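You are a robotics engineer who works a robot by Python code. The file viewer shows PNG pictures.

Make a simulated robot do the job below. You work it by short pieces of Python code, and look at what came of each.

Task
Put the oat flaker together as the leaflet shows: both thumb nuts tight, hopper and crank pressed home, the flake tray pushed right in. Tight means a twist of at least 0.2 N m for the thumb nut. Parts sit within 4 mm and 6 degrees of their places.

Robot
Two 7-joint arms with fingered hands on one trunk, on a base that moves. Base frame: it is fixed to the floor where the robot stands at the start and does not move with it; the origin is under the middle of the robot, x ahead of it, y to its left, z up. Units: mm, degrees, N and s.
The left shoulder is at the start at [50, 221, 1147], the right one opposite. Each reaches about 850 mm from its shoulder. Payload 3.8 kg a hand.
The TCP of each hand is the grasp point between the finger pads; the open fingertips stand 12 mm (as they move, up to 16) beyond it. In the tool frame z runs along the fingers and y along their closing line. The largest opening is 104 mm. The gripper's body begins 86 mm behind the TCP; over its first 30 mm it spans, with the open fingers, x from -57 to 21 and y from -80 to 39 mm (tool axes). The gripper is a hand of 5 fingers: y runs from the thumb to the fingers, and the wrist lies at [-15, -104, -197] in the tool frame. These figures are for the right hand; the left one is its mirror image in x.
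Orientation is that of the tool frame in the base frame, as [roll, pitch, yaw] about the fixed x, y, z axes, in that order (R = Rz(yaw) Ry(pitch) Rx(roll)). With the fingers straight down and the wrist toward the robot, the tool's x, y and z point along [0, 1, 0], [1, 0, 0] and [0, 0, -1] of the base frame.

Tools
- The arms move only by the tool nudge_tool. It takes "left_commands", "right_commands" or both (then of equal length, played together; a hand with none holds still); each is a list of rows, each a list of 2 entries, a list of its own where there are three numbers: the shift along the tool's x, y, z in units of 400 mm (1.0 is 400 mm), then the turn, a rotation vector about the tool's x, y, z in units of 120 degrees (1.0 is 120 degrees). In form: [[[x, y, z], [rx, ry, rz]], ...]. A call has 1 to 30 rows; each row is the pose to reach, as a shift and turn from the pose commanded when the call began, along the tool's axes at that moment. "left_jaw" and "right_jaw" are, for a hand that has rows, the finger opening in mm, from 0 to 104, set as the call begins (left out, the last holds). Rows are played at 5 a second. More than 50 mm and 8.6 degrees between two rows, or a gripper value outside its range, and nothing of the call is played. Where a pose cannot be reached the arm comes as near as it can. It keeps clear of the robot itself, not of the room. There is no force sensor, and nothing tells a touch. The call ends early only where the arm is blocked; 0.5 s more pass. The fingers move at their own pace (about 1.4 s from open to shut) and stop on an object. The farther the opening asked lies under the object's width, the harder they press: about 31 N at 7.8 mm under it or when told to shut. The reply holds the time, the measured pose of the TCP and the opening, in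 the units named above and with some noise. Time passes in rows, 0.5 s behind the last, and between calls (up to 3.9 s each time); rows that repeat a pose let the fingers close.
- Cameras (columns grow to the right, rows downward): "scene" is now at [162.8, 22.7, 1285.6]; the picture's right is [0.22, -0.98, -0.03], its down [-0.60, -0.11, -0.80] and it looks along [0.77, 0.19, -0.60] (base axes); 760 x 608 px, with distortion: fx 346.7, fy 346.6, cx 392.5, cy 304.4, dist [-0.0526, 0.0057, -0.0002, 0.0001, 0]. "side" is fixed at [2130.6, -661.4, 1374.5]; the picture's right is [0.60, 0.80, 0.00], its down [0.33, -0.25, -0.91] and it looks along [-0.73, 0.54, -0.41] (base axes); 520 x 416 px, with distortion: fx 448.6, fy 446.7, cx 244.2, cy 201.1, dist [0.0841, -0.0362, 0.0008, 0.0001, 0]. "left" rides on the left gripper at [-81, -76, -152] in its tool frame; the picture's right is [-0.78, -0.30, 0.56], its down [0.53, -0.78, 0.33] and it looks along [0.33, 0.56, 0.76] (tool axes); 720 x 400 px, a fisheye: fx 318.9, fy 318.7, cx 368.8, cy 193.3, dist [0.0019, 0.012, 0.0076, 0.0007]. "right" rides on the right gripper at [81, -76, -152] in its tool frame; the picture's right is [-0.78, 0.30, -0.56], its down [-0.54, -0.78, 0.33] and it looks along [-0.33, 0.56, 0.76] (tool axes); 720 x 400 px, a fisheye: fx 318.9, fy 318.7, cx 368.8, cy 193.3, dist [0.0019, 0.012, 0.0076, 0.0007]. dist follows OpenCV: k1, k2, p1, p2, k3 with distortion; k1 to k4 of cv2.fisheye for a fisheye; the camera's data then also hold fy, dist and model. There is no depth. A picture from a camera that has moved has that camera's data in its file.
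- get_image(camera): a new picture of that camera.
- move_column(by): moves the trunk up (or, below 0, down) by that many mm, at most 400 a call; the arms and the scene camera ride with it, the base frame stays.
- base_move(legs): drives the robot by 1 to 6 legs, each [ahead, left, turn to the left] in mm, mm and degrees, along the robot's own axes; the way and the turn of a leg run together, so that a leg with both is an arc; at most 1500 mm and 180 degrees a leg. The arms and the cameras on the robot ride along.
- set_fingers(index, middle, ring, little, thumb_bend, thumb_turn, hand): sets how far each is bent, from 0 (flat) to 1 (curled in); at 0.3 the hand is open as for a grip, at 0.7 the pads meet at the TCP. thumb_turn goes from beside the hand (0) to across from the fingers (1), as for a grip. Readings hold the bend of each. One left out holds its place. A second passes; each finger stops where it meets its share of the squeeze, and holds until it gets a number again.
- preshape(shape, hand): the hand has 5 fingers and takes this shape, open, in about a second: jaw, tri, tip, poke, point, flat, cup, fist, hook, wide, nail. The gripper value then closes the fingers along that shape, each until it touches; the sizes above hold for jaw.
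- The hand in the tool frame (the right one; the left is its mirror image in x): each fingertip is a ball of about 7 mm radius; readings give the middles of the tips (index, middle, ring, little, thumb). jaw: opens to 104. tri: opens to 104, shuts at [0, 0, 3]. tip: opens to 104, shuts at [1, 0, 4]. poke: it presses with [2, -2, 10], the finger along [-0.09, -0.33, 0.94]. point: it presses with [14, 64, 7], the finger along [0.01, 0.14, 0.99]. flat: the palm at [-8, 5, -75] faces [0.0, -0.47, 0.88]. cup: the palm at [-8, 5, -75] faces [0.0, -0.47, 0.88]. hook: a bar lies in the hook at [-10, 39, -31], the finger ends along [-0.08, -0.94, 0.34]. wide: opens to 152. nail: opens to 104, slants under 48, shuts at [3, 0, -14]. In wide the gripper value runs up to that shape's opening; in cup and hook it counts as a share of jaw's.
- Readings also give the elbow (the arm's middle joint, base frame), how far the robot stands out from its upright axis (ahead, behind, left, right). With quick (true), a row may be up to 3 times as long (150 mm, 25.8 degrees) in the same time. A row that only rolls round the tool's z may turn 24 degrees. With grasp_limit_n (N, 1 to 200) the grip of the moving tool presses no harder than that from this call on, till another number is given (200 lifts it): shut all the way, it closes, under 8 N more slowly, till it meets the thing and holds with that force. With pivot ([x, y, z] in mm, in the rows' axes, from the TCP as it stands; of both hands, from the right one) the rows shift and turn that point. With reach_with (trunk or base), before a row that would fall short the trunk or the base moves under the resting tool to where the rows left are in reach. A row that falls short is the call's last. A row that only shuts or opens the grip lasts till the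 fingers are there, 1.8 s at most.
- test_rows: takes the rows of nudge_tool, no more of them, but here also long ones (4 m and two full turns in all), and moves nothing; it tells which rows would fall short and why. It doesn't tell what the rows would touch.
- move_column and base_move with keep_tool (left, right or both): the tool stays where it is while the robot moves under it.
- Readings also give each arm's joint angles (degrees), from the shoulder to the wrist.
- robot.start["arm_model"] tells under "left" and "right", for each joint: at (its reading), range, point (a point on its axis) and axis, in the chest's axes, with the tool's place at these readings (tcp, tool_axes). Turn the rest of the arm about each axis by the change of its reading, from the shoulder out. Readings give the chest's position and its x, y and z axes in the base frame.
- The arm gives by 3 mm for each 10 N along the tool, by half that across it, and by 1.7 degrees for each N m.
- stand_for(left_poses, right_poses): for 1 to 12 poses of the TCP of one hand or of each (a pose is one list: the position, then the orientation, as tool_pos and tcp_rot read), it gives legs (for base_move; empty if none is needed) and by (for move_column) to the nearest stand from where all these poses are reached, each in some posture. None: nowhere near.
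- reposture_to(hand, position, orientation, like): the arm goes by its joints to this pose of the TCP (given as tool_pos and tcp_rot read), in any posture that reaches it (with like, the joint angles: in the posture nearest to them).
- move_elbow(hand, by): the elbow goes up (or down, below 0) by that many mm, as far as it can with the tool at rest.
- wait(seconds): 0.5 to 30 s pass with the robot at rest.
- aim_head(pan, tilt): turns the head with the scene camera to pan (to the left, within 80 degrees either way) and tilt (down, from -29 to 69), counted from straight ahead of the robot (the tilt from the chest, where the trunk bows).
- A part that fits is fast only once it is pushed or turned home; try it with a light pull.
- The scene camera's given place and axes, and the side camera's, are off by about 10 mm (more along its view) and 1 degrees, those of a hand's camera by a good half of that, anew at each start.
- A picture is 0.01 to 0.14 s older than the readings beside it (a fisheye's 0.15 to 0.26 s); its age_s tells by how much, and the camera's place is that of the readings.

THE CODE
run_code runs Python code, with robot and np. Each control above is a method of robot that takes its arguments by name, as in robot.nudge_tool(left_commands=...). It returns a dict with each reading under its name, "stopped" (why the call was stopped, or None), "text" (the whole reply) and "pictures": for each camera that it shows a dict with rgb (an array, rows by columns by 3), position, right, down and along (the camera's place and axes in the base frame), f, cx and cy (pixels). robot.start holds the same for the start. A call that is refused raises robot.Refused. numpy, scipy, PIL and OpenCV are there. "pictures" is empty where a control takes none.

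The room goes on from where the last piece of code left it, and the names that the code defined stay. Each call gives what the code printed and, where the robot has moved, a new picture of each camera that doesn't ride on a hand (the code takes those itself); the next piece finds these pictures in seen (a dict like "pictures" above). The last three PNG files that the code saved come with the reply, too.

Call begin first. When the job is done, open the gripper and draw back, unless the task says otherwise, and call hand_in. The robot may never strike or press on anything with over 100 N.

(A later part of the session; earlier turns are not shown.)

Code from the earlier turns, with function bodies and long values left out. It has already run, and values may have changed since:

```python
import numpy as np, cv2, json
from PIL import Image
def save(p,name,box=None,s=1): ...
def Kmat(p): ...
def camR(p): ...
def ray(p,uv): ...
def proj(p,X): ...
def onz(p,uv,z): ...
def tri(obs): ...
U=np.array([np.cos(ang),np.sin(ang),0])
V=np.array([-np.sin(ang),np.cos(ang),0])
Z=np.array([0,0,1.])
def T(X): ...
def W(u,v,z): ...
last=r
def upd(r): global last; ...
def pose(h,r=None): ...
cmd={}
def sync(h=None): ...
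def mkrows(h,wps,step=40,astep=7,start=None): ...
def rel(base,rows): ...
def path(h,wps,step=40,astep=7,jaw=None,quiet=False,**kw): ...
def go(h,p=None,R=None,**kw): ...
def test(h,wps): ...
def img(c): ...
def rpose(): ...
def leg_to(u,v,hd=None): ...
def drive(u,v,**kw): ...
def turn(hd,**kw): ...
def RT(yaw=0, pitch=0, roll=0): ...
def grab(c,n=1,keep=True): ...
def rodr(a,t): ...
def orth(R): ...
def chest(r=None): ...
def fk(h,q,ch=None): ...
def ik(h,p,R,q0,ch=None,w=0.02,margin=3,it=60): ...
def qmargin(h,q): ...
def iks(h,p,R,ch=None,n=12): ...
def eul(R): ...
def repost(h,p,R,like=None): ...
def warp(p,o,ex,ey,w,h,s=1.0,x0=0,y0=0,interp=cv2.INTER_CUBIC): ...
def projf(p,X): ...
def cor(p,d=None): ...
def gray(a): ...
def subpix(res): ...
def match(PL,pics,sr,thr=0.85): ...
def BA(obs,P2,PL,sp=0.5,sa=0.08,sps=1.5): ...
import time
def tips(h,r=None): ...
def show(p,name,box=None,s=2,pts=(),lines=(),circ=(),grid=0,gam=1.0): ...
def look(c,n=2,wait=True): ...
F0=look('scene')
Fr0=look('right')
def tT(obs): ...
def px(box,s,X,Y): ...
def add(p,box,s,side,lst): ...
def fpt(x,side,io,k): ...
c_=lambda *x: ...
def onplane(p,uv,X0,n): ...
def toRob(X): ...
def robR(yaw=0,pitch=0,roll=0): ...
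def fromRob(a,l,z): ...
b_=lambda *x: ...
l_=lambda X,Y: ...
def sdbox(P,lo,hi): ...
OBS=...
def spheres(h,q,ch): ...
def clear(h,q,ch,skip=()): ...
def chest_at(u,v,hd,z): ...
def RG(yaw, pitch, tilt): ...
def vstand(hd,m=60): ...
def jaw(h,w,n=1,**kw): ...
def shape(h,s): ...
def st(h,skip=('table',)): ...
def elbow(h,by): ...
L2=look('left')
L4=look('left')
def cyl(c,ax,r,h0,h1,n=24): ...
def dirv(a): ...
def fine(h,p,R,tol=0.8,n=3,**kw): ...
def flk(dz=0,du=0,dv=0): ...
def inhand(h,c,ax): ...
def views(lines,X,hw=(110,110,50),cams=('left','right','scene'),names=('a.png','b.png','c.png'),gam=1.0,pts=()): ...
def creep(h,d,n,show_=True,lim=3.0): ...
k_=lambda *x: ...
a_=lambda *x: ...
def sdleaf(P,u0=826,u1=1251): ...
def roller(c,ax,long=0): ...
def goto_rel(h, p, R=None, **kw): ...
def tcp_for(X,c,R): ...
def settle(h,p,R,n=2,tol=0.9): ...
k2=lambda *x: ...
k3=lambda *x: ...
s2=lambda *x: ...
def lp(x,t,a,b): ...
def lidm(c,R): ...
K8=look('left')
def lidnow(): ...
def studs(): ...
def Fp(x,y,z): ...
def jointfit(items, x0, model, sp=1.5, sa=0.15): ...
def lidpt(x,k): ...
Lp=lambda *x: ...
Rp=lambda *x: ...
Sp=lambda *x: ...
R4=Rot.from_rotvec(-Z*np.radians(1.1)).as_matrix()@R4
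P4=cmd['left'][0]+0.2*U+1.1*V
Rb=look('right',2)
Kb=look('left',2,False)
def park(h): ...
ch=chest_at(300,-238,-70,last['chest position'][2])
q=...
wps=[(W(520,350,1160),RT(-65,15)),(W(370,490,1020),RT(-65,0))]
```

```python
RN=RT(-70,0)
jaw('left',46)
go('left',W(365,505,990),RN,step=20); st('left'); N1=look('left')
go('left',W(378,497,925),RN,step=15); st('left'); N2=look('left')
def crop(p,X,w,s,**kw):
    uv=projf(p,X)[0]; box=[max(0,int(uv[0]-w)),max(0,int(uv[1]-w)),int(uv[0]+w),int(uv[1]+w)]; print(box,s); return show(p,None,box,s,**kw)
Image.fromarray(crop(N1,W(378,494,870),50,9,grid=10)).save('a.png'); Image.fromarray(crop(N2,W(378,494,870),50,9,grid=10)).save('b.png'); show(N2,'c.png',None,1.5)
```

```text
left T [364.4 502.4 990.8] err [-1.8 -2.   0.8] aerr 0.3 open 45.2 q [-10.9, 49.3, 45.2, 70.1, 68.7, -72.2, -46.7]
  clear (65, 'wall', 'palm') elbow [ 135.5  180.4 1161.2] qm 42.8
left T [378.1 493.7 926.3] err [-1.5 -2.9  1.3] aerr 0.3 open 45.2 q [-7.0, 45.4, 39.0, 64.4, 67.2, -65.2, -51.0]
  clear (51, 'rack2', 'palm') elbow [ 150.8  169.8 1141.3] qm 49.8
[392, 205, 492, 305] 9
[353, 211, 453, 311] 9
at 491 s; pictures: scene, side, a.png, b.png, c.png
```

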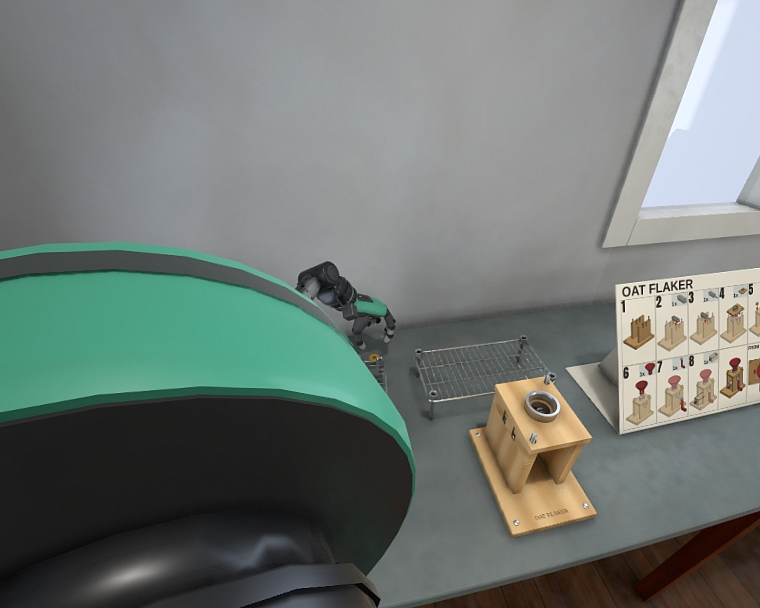

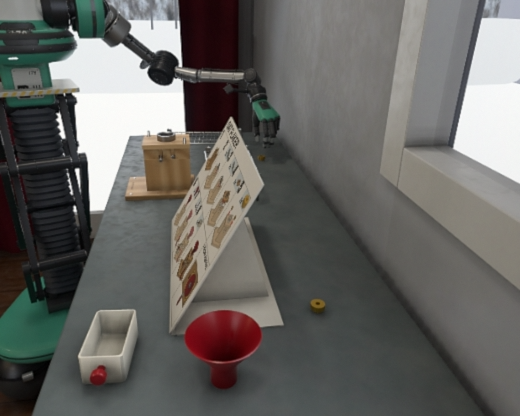

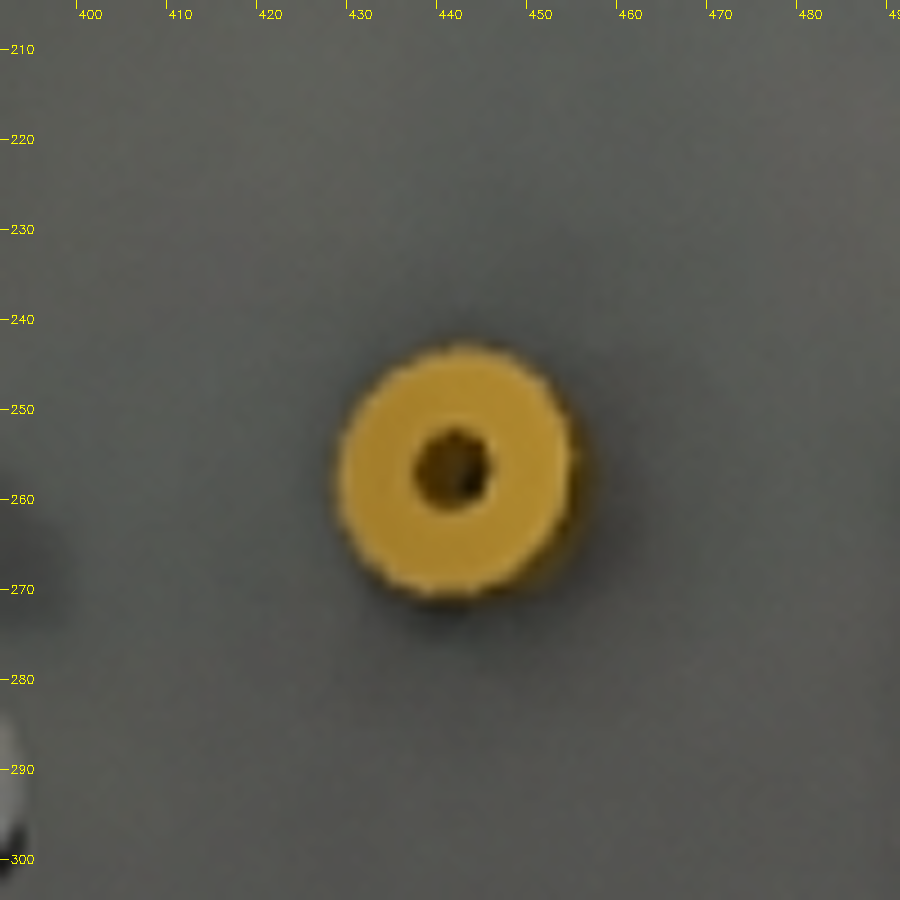

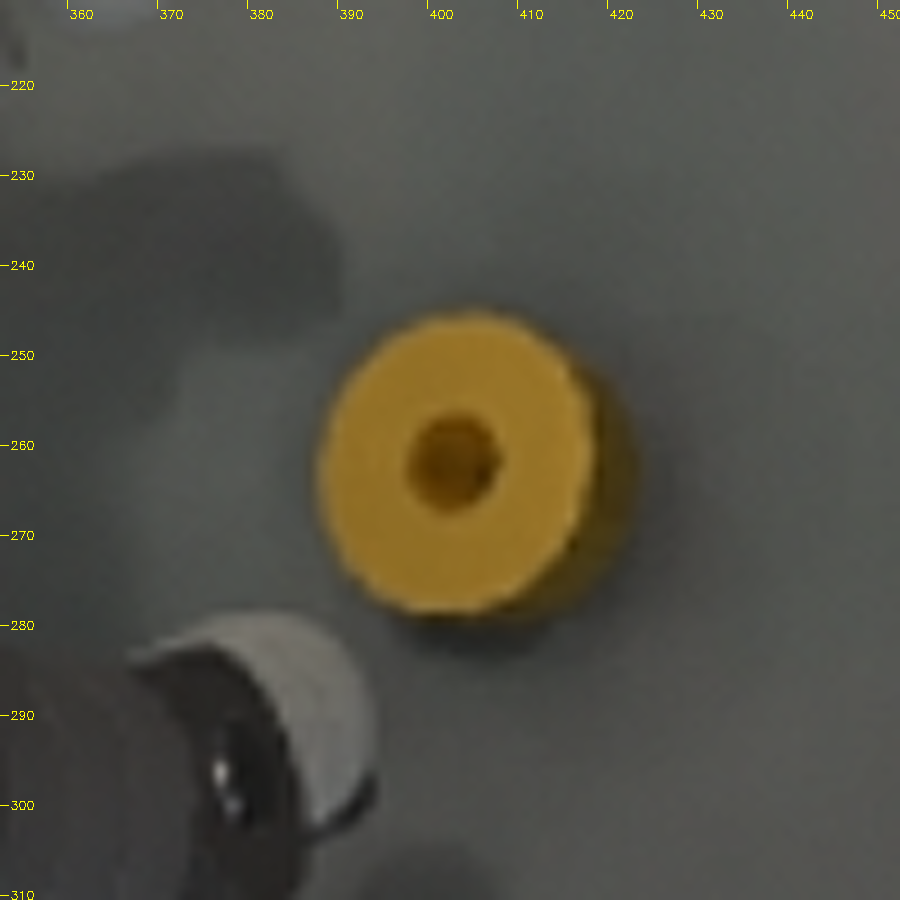

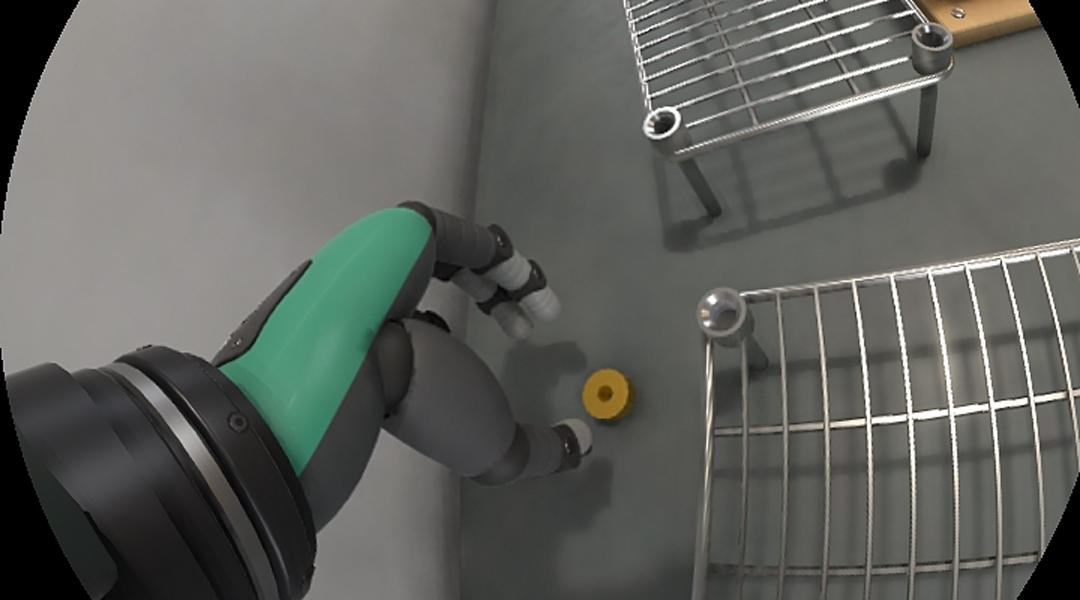

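```python
n1=px((392,205),9,453,470); n2=px((353,211),9,455,463)
X=tT([(N1,n1),(N2,n2),(F0,(297,249.2)),(Fr0,(126/1.5,162/1.5))])
for z in (872,874,876): print(T(onz(N1,n1,z)),T(onz(N2,n2,z)))
c=onz(N2,n2,874)
for uv in [(318,470),(594,450),(470,313),(440,614)]: print(np.linalg.norm(onz(N2,px((353,211),9,*uv),874)-c),end=' ')
for uv in [(408,465),(501,460),(458,414),(452,511)]: print('h',np.linalg.norm(onz(N2,px((353,211),9,*uv),874)-c),end=' ')
def nutm(c,ax=Z,h=14): return cyl(c,ax,13.2,0,-h)+cyl(c,ax,4.3,0,0,12)[:1]
Image.fromarray(np.hstack([crop(N2,c,35,9,lines=nutm(c,Z,10),gam=.6),crop(N2,c,35,9,lines=nutm(c,Z,14),gam=.6)])).save('a.png')
Image.fromarray(np.hstack([show(L4,None,(615,210,655,255),14,gam=.7),show(L2,None,(640,195,680,240),14,gam=.7)])).save('b.png')
```

```text
[377.3 494.2 873.2] [1.  1.  1.2 0.9]
[376.8 494.  872. ] [377.  493.7 872. ]
[376.3 493.2 874. ] [376.5 492.7 874. ]
[375.9 492.5 876. ] [376.1 491.7 876. ]
13.361968322162294 12.907098533717742 13.041791601695673 12.940121420116494 h 4.510007869459018 h 4.338620473731511 h 4.23870541374027 h 4.130013923099218 [368, 226, 438, 296] 9
[368, 226, 438, 296] 9
at 491 s; pictures: a.png, b.png
```

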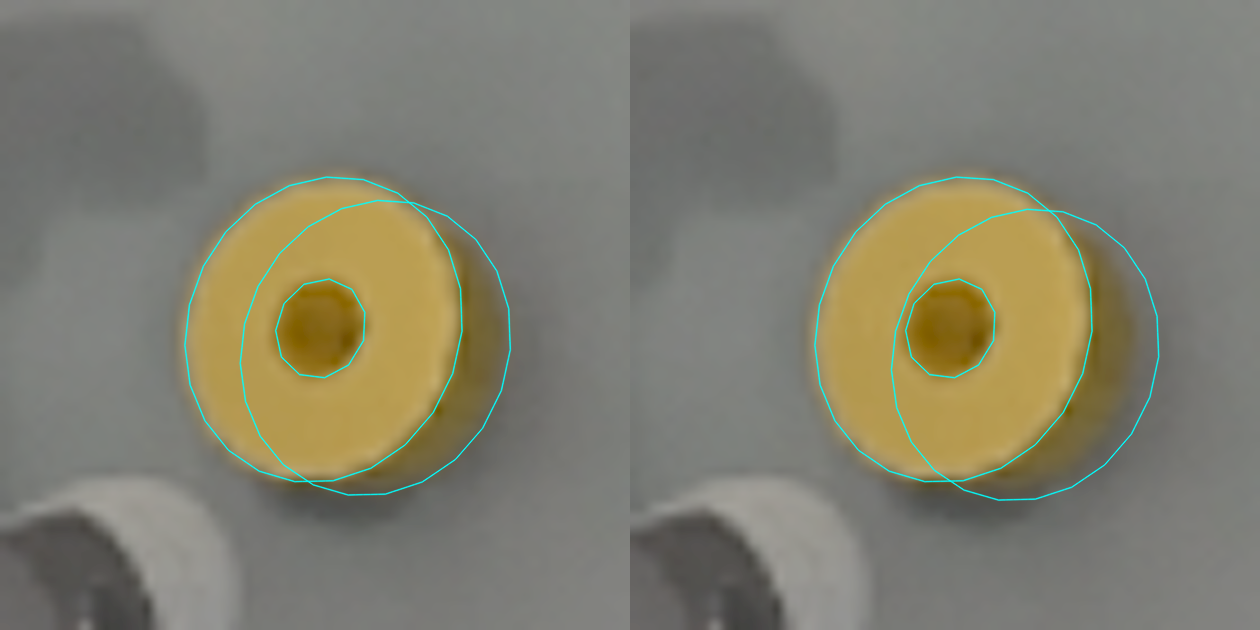

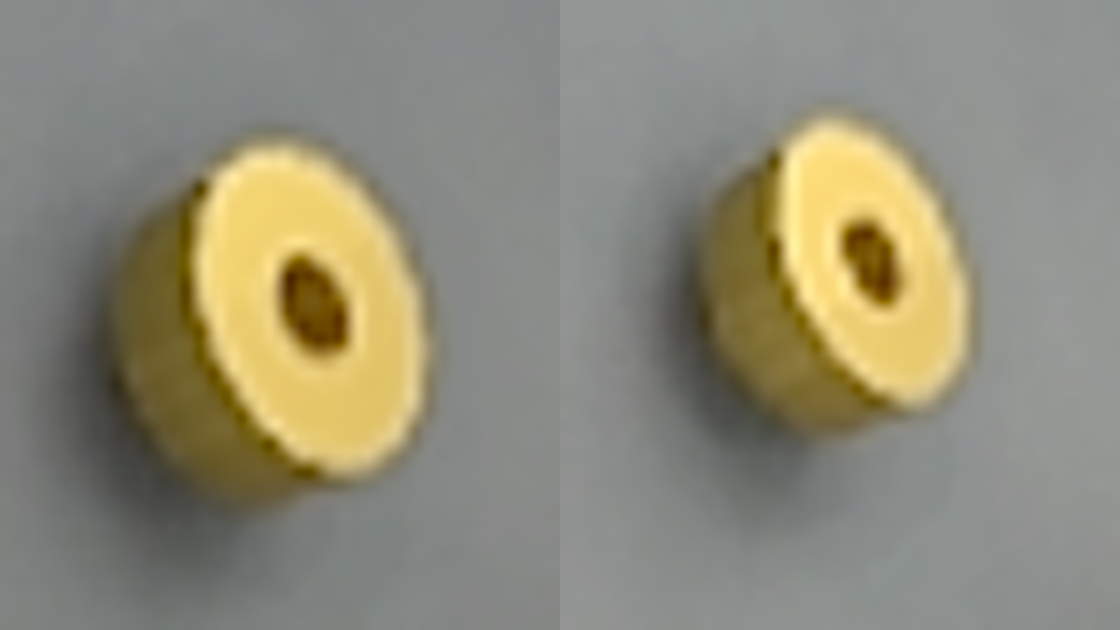

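```python
go('left',W(377.8,496.8,890),RN,step=8)
N3=look('left'); 
go('left',W(377.8,496.8,872.5),RN,step=4); print(T(tips('left')))
N4=look('left')
jaw('left',0,grasp_limit_n=15); jaw('left',0,2); print(last['left_opening'],last['left_fingertips'],T(pose('left')[0]))
N5=look('left')
go('left',cmd['left'][0]+Z*20,RN,step=5)
N6=look('left'); print(last['left_opening'],last['left_fingertips'])
Image.fromarray(np.hstack([show(p,None,(320,180,420,310),4,gam=.7) for p in (N4,N5,N6)])).save('a.png')
```

```text
left T [379.  494.2 892. ] err [-0.1 -2.8  2. ] aerr 0.3 open 45.2 q [-3.9, 44.1, 36.6, 58.1, 67.4, -61.8, -56.0]
left T [377.3 493.1 874.5] err [-2.2 -2.9  2. ] aerr 0.3 open 45.2 q [-2.5, 43.4, 35.7, 55.1, 67.6, -60.3, -58.4]
[[408.2 494.7 870.9]
 [402.1 511.4 870.3]
 [361.9 514.4 927.8]
 [356.3 523.8 936.6]
 [348.  482.3 871.5]]
16.2 [[-8.8, 14.1, 3.4], [9.9, 12.1, 4.3], [23.7, -7.2, -63.0], [36.0, -6.9, -68.8], [0.1, -18.6, 3.0]] [377.4 493.3 874.5]
left T [378.7 494.3 894.7] err [-0.4 -2.6  2.2] aerr 0.2 open 16.2 q [-4.4, 44.0, 37.0, 59.1, 67.3, -62.2, -55.3]
15.4 [[-8.8, 14.1, 3.4], [8.0, 13.3, 4.2], [25.1, -4.0, -66.3], [37.0, -7.1, -70.1], [0.1, -18.6, 3.0]]
at 500 s; pictures: scene, side, a.png
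```

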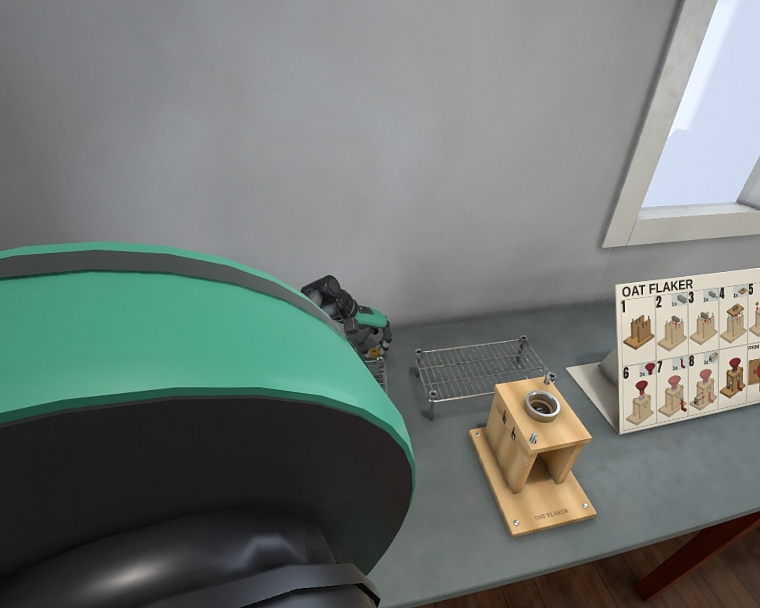

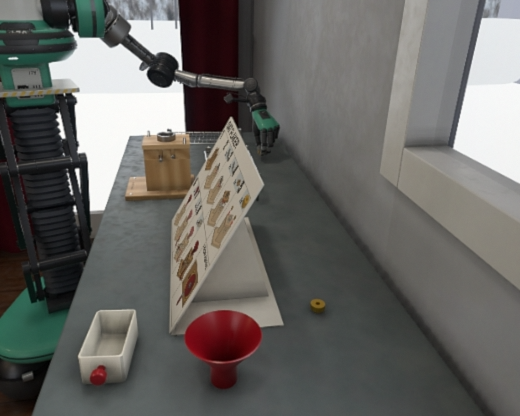

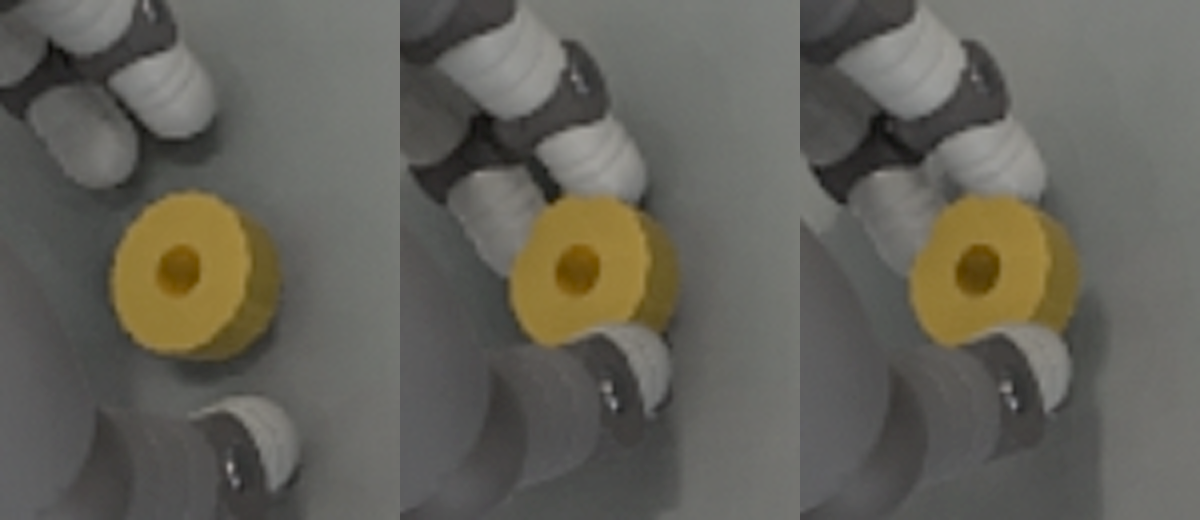

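```python
go('left',W(385,495,1000),RN,step=15); st('left')
upd(robot.wait(seconds=3)); N7=look('left')
# tool-frame camera (constant)
def toolcam(h,p):
    sx=1 if h=='right' else -1; s0=robot.start['pictures'][h]; p0,Rr=pose(h,robot.start)
    q=dict(p); q['position']=TC[h][0]; q['right'],q['down'],q['along']=TC[h][1].T; return q
TC={}
for h in ('left','right'):
    Ps=[];Rs=[]
    for i in range(4):
        p=look(h,1); pt,Rt=pose(h); Ps.append(Rt.T@(p['position']-pt)); Rs.append(Rt.T@camR(p))
    TC[h]=(np.mean(Ps,0),orth(np.mean(Rs,0))); print(h,Ps)
    for p in ([K8] if h=='left' else []): pass
def holepx(p,uv0,w=22):
    x0,y0=int(uv0[0]-w),int(uv0[1]-w); s=6
    im=cv2.resize(p['rgb'][y0:y0+2*w,x0:x0+2*w],None,fx=s,fy=s,interpolation=cv2.INTER_CUBIC).astype(float)
    yel=(im[...,0]+im[...,1])/2-im[...,2]; g=im[...,1]
    top=(yel>0.6*np.percentile(yel,90))&(g>0.75*np.percentile(g[yel>0.6*np.percentile(yel,90)],70))
    n,lab,stt,cen=cv2.connectedComponentsWithStats((~top).astype(np.uint8))
    best=None
    for i in range(1,n):
        x,y,ww,hh,a=stt[i]
        if x>0 and y>0 and x+ww<2*w*s and y+hh<2*w*s and a>300 and (best is None or a>best[0]): best=(a,cen[i])
    return None if best is None else (x0+(best[1][0]+.5)/s-.5,y0+(best[1][1]+.5)/s-.5)
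for p in (N4,N5,N6,N7): print(np.array(holepx(p,(365,247))))
tc=toolcam('left',N7); hp=holepx(N7,(365,247))
for z in (-3,-1,1): print(onz(tc,hp,z))
Image.fromarray(np.hstack([show(tc,None,(330,210,400,290),7,gam=.7,lines=nutm(onz(tc,hp,z),-Z,10)) for z in (-3,1)])).save('a.png')
```

```text
left T [ 386.1  493.6 1000.2] err [ 0.3 -1.8  0.2] aerr 0.2 open 15.4 q [-10.8, 49.3, 43.1, 74.1, 67.7, -71.8, -41.9]
  clear (75, 'wall', 'palm') elbow [ 138.   177.1 1157.7] qm 43.2
left [array([ -85.4,  -87.3, -162.1]), array([ -85.4,  -87.3, -162.1]), array([ -85.4,  -87.3, -162.1]), array([ -85.4,  -87.3, -162.1])]
right [array([  82.8,  -84.8, -163.2]), array([  82.8,  -84.9, -163.1]), array([  82.8,  -84.8, -163.2]), array([  82.8,  -84.9, -163.1])]
[364.3 247.3]
[363.9 247.2]
[364.  247.2]
[365.5 246.9]
[-4.1 -4.1 -3. ]
[-3.1 -3.  -1. ]
[-2.1 -2.   1. ]
at 509 s; pictures: scene, side, a.png
```

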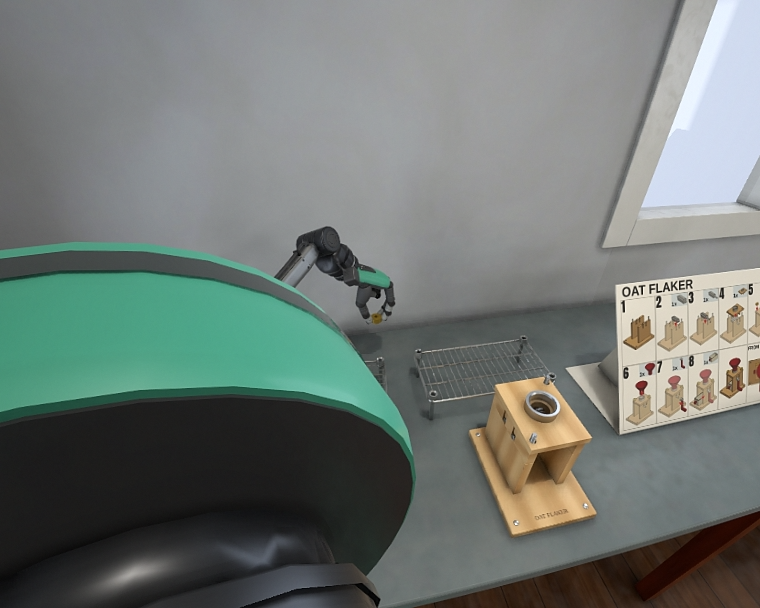

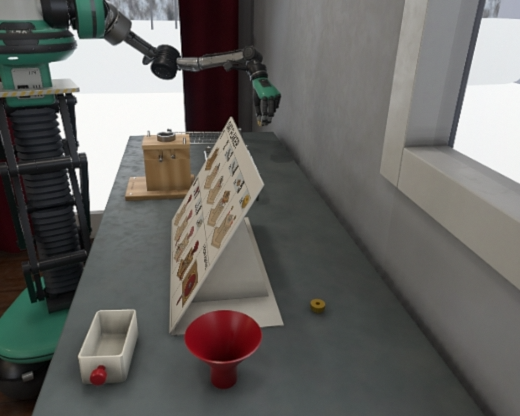

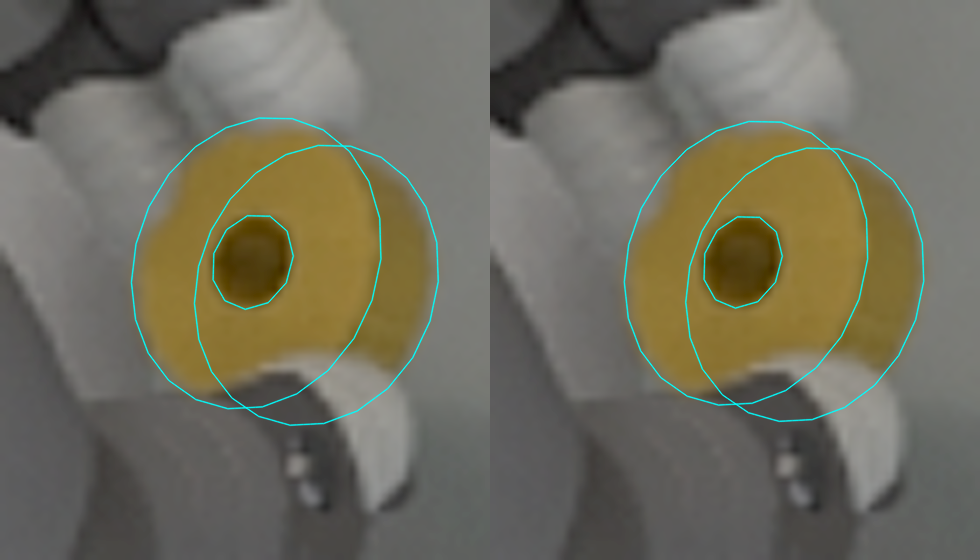

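```python
jaw('left',0,grasp_limit_n=6)
go('left',W(377.8,496.8,885),RN,step=20); N8=look('left',1); print(np.array(holepx(N8,(365,247))),last['left_opening'])
creep('left',-2*Z,7,lim=2.5)
N9=look('left'); print(np.array(holepx(N9,(365,247))),T(cmd['left'][0]))
Image.fromarray(np.hstack([show(p,None,(320,180,420,310),4,gam=.7) for p in (N7,N8,N9)])).save('a.png')
```

```text
left T [381.1 496.2 886.3] err [ 2.6 -2.1  1.3] aerr 0.3 open 16.7 q [-3.3, 44.3, 35.4, 56.8, 68.1, -61.0, -56.5]
[365.4 247.9] 15.6
T [380.3 495.1 884.4] lag -0.1 e [-0.5 -1.  -0.1] a 0.3 open 15.5 [-8.8, 14.1, 3.4] [-1.3, -19.8, 2.9]
T [380.4 496.5 882.2] lag -0.3 e [-0.4  0.5 -0.3] a 0.3 open 15.5 [-8.8, 14.1, 3.4] [-1.3, -19.8, 2.9]
T [378.  495.7 880.5] lag 0.0 e [-2.8 -0.3  0. ] a 0.2 open 15.5 [-8.8, 14.1, 3.4] [-1.3, -19.8, 2.9]
T [378.6 495.4 879.5] lag 1.0 e [-2.2 -0.6  1. ] a 0.2 open 17.0 [-8.8, 14.1, 3.4] [-0.6, -20.0, 3.3]
T [379.3 495.7 876.1] lag -0.4 e [-1.6 -0.3 -0.4] a 0.2 open 17.3 [-8.8, 14.1, 3.4] [-0.6, -20.0, 3.3]
T [377.7 495.2 874.9] lag 0.4 e [-3.1 -0.8  0.4] a 0.3 open 17.3 [-8.8, 14.1, 3.4] [-0.6, -20.0, 3.3]
T [378.8 495.1 873.9] lag 1.4 e [-2.  -0.9  1.4] a 0.3 open 17.5 [-8.8, 14.1, 3.4] [0.3, -20.2, 2.9]
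[364.4 247.8] [377.8 496.8 871. ]
at 516 s; pictures: scene, side, a.png
```

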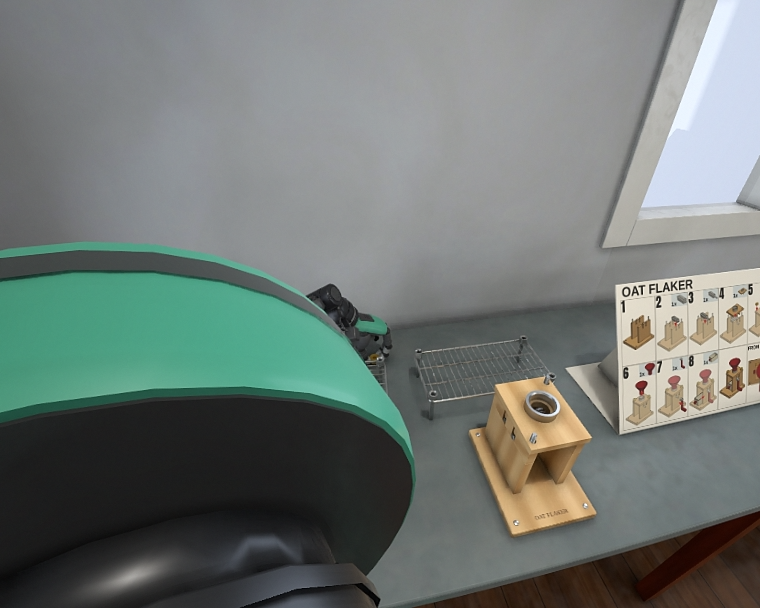

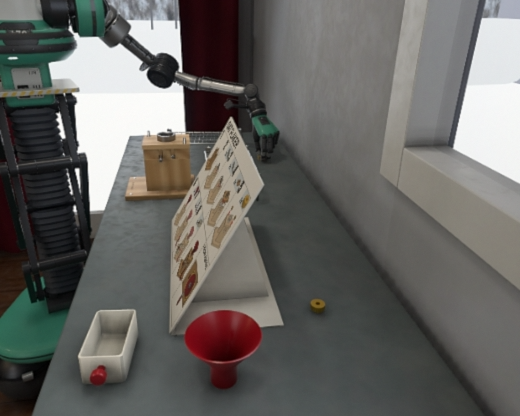

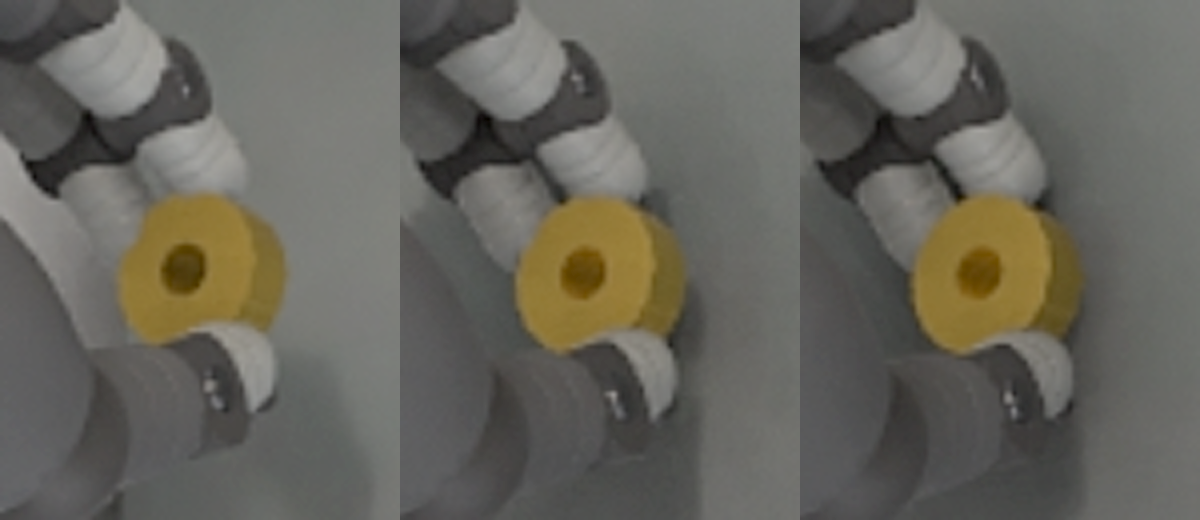

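```python
jaw('left',34)
creep('left',-1.5*Z,4,lim=2.0)
N9=look('left'); print(np.array(holepx(N9,(365,247))),T(cmd['left'][0]),T(tips('left')))
show(N9,'a.png',(300,160,420,320),5,gam=.7)
```

```text
T [378.8 495.3 871.2] lag -0.3 e [ 0.3  0.1 -0.3] a 0.2 open 34.9 [-8.1, 24.3, 3.6] [-0.2, -24.8, 3.0]
T [379.1 495.4 871.1] lag 1.1 e [0.5 0.3 1.1] a 0.2 open 35.1 [-8.1, 24.3, 3.6] [-0.6, -26.0, 3.5]
T [379.3 495.4 871. ] lag 2.5 e [0.7 0.3 2.5] a 0.1 open 35.4 [-8.1, 24.3, 3.6] [-0.6, -26.0, 3.5]
held up
[364.  247.8] [377.8 496.8 866.5] [[405.1 495.8 867.5]
 [398.8 510.9 866.4]
 [363.5 516.1 926.2]
 [360.3 526.9 932.8]
 [355.2 485.8 867.6]]
at 521 s; pictures: scene, side, a.png
```

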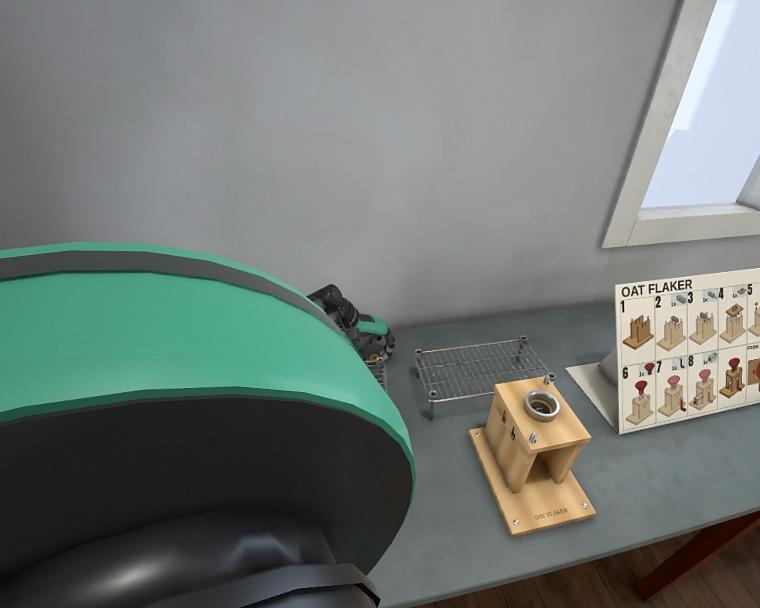

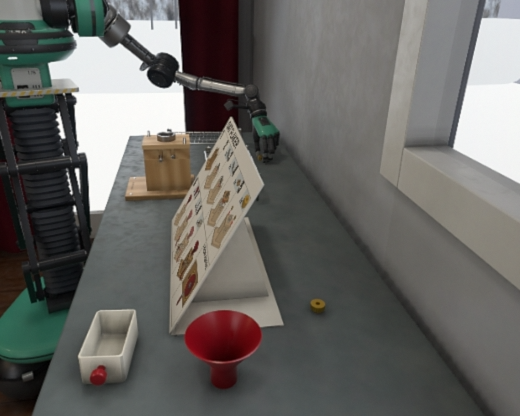

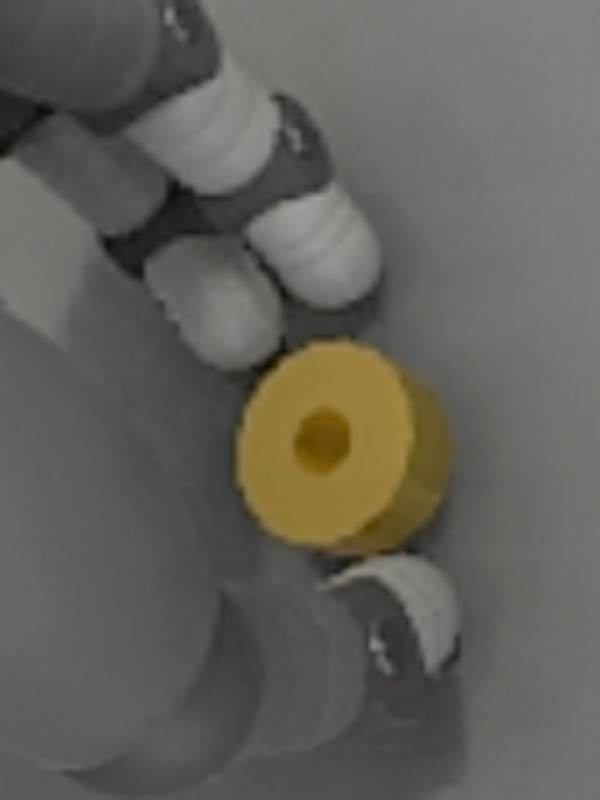

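```python
go('left',W(377.8,496.3,870),RN,step=2)
jaw('left',0,grasp_limit_n=6); jaw('left',0,5); print(last['left_opening'],last['left_fingertips'])
Na=look('left'); print(np.array(holepx(Na,(365,247))))
go('left',cmd['left'][0]+Z*24,RN,step=6)
Nb=look('left'); print(np.array(holepx(Nb,(365,247))),last['left_opening'])
upd(robot.wait(seconds=6)); Nc=look('left'); print(np.array(holepx(Nc,(365,247))),last['left_opening'])
Image.fromarray(np.hstack([show(p,None,(320,180,420,310),4,gam=.7) for p in (Na,Nb,Nc)])).save('a.png')
```

```text
left T [378.5 494.8 871.4] err [-0.1 -1.6  1.4] aerr 0.2 open 33.3 q [-1.8, 43.9, 34.5, 53.8, 68.2, -59.7, -58.8]
16.0 [[-9.2, 16.0, 3.7], [8.9, 13.0, 2.8], [24.6, -5.2, -64.7], [36.9, -6.8, -70.0], [0.2, -17.7, 3.0]]
[363.6 244.2]
left T [379.  495.6 894. ] err [ 0.7 -1.2  0. ] aerr 0.2 open 15.6 q [-4.4, 44.6, 36.1, 58.6, 67.8, -61.7, -55.2]
[363.4 244.2] 15.6
[363.7 244.1] 15.6
at 533 s; pictures: scene, side, a.png
```

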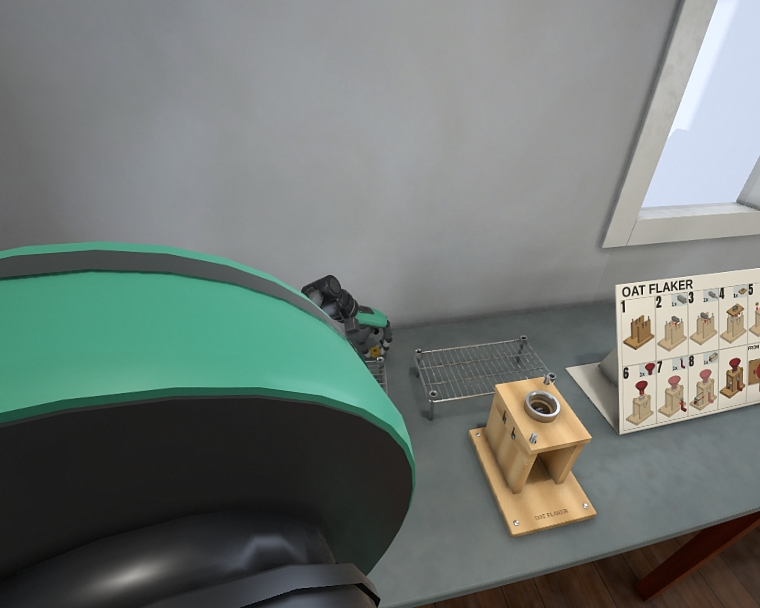

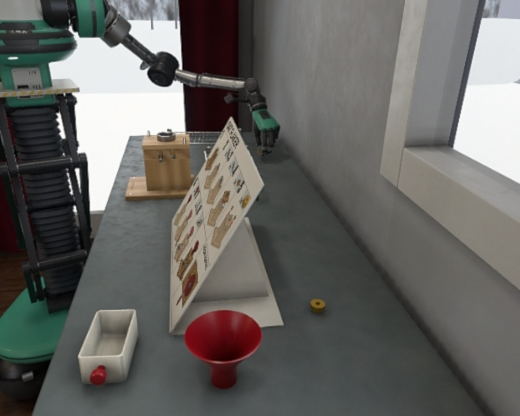

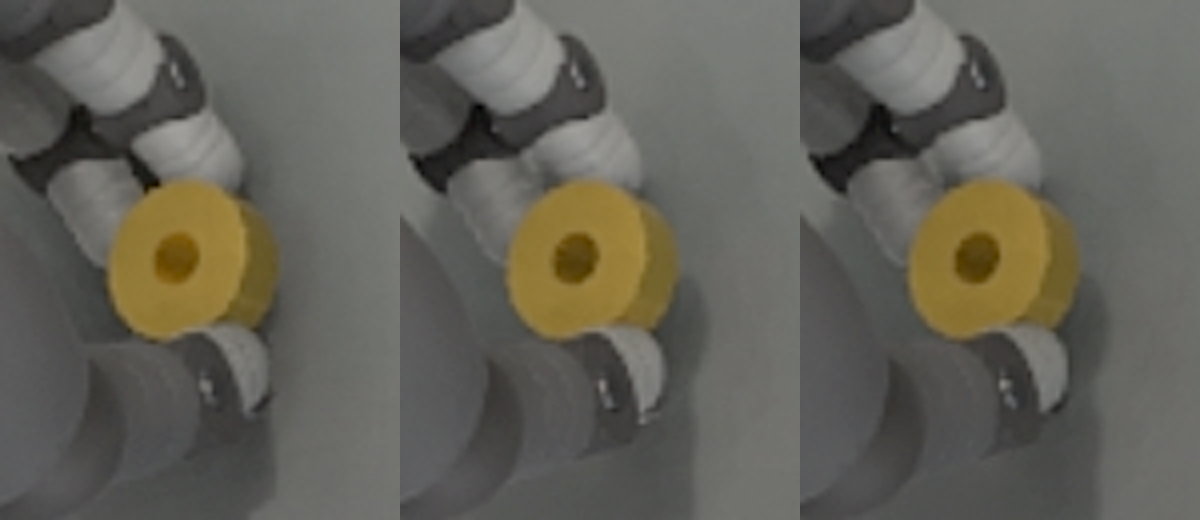

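```python
go('left',W(385,490,1080),RN,step=20); st('left')
go('left',W(470,250,1100),RT(-60,0),step=25); st('left')
def yawrange(h,P_,ch,q0,y0):
    out=[]
    qs,er=ik(h,P_,RT(y0,0),q0,ch)
    if er>1: return None
    for sg in (1,-1):
        q=qs.copy(); y=y0
        while abs(y-y0)<200:
            q2,er=ik(h,P_,RT(y+sg*10,0),q,ch,w=0.05,margin=6,it=15)
            if er>1.0: break
            q=q2;y+=sg*10
        out.append((y,q.round()))
    return out
t=time.time()
for u,v,z in [(600,-400,1330),(700,-350,1330),(780,-300,1330),(700,-280,1380),(780,-380,1380),(680,-420,1380)]:
    print(u,v,z,yawrange('left',Fp(-40,-50,1030),chest_at(u,v,0,z),[50,30,-35,100,40,-80,0],-30))
print(time.time()-t)
```

```text
left T [ 384.2  486.2 1079. ] err [-2.6 -2.9 -1. ] aerr 0.2 open 15.6 q [-13.6, 54.1, 49.3, 81.3, 69.4, -79.8, -34.7]
  clear (81, 'wall', 'palm') elbow [ 126.2  189.5 1179.8] qm 35.2
left T [ 469.7  247.9 1100.7] err [-1.3 -1.7  0.7] aerr 0.3 open 15.6 q [-22.7, 38.7, 39.2, 136.2, 46.4, -88.1, 14.6]
  clear (125, 'flaker', 'palm') elbow [ 102.1  124.9 1126.7] qm 7.800000000000011
600 -400 1330 [(50, array([  38.,  -10.,  -34.,   79.,  -25., -109.,   74.])), (-130, array([  69.,    1.,  -46.,   32.,   78., -102., -104.]))]
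700 -350 1330 [(60, array([  21.,  -14.,  -18.,  100.,  -46., -109.,   60.])), (-200, array([  89.,   12., -109.,   52.,  113., -109., -161.]))]
780 -300 1330 [(70, array([  12.,  -15.,   -9.,  113.,  -53., -109.,   55.])), (-210, array([  90.,   33., -106.,   80.,  103., -109., -163.]))]
700 -280 1380 [(70, array([   6.,  -16.,  -21.,  106.,  -53., -109.,   71.])), (-220, array([  80.,   22., -101.,   78.,   94., -109., -162.]))]
780 -380 1380 [(90, array([  30.,  -14.,   -4.,   78.,  -50., -109.,   83.])), (-170, array([  78.,   10., -101.,   20.,  111., -109., -159.]))]
680 -420 1380 [(80, array([  41.,  -12.,  -21.,   60.,  -33., -109.,   95.])), (-120, array([  69.,    4.,  -44.,   19.,   76.,  -96., -112.]))]
5.256808280944824
at 538 s; pictures: scene, side
```

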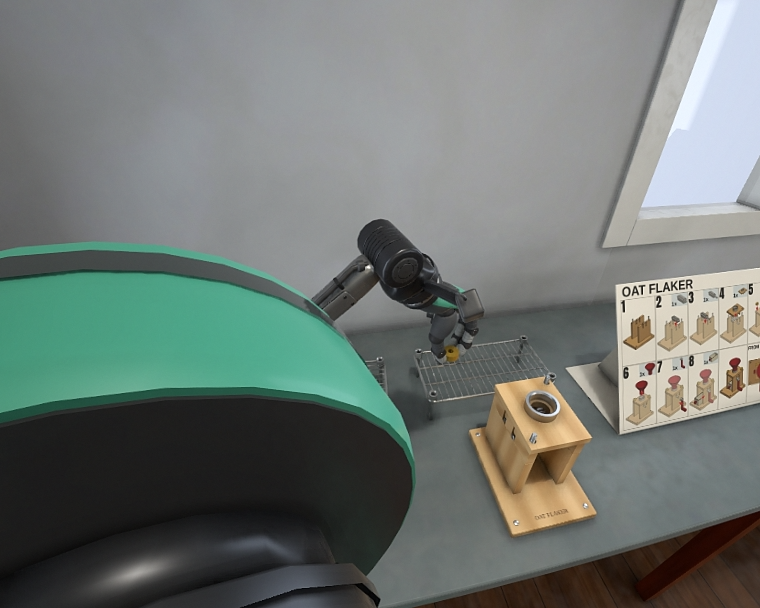

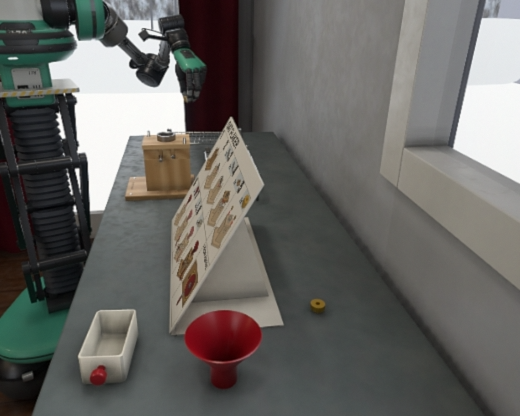

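```python
import inspect
print(rpose(), chest())
print(last.keys())
```

```text
[ 540.9 -331.4   -9.2] (array([ 508.1, -327.1, 1336.6]), array([[ 1. ,  0.2,  0. ],
       [-0.2,  1. , -0. ],
       [-0. , -0. ,  1. ]]))
dict_keys(['stopped', 'text', 'time_s', 'left_tool_pos', 'left_tcp_rot', 'left_opening', 'left_shape', 'left_bend', 'left_fingertips', 'left_joint angles', 'left_elbow', 'right_tool_pos', 'right_tcp_rot', 'right_opening', 'right_shape', 'right_bend', 'right_fingertips', 'right_joint angles', 'right_elbow', "left joints allow a turn about the tool's z of", 'trunk travel left (down, up)', 'robot x, y, heading', 'stands out', 'chest position', 'chest axes', 'head pan, tilt', 'pictures'])
at 538 s; pictures: none, as the robot has not moved
```

```python
pL=look('left'); pS=look('scene',1,False); pD=grab('side',1,False)
show(pL,'a.png',None,2); show(pS,'b.png',None,2); show(pD,'c.png',None,2)
print(last['left_opening'],T(pose('left')[0]),T(pose('right')[0]),last['left_joint angles'],last['right_joint angles'])
```

```text
15.6 [ 469.8  247.8 1100.3] [ 823.6 -284.  1254.5] [-22.8, 38.6, 39.2, 136.1, 46.4, -88.0, 14.5] [20.8, 60.6, -10.5, 136.4, 32.4, -60.9, 42.2]
at 539 s; pictures: scene, side, a.png, b.png, c.png
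```

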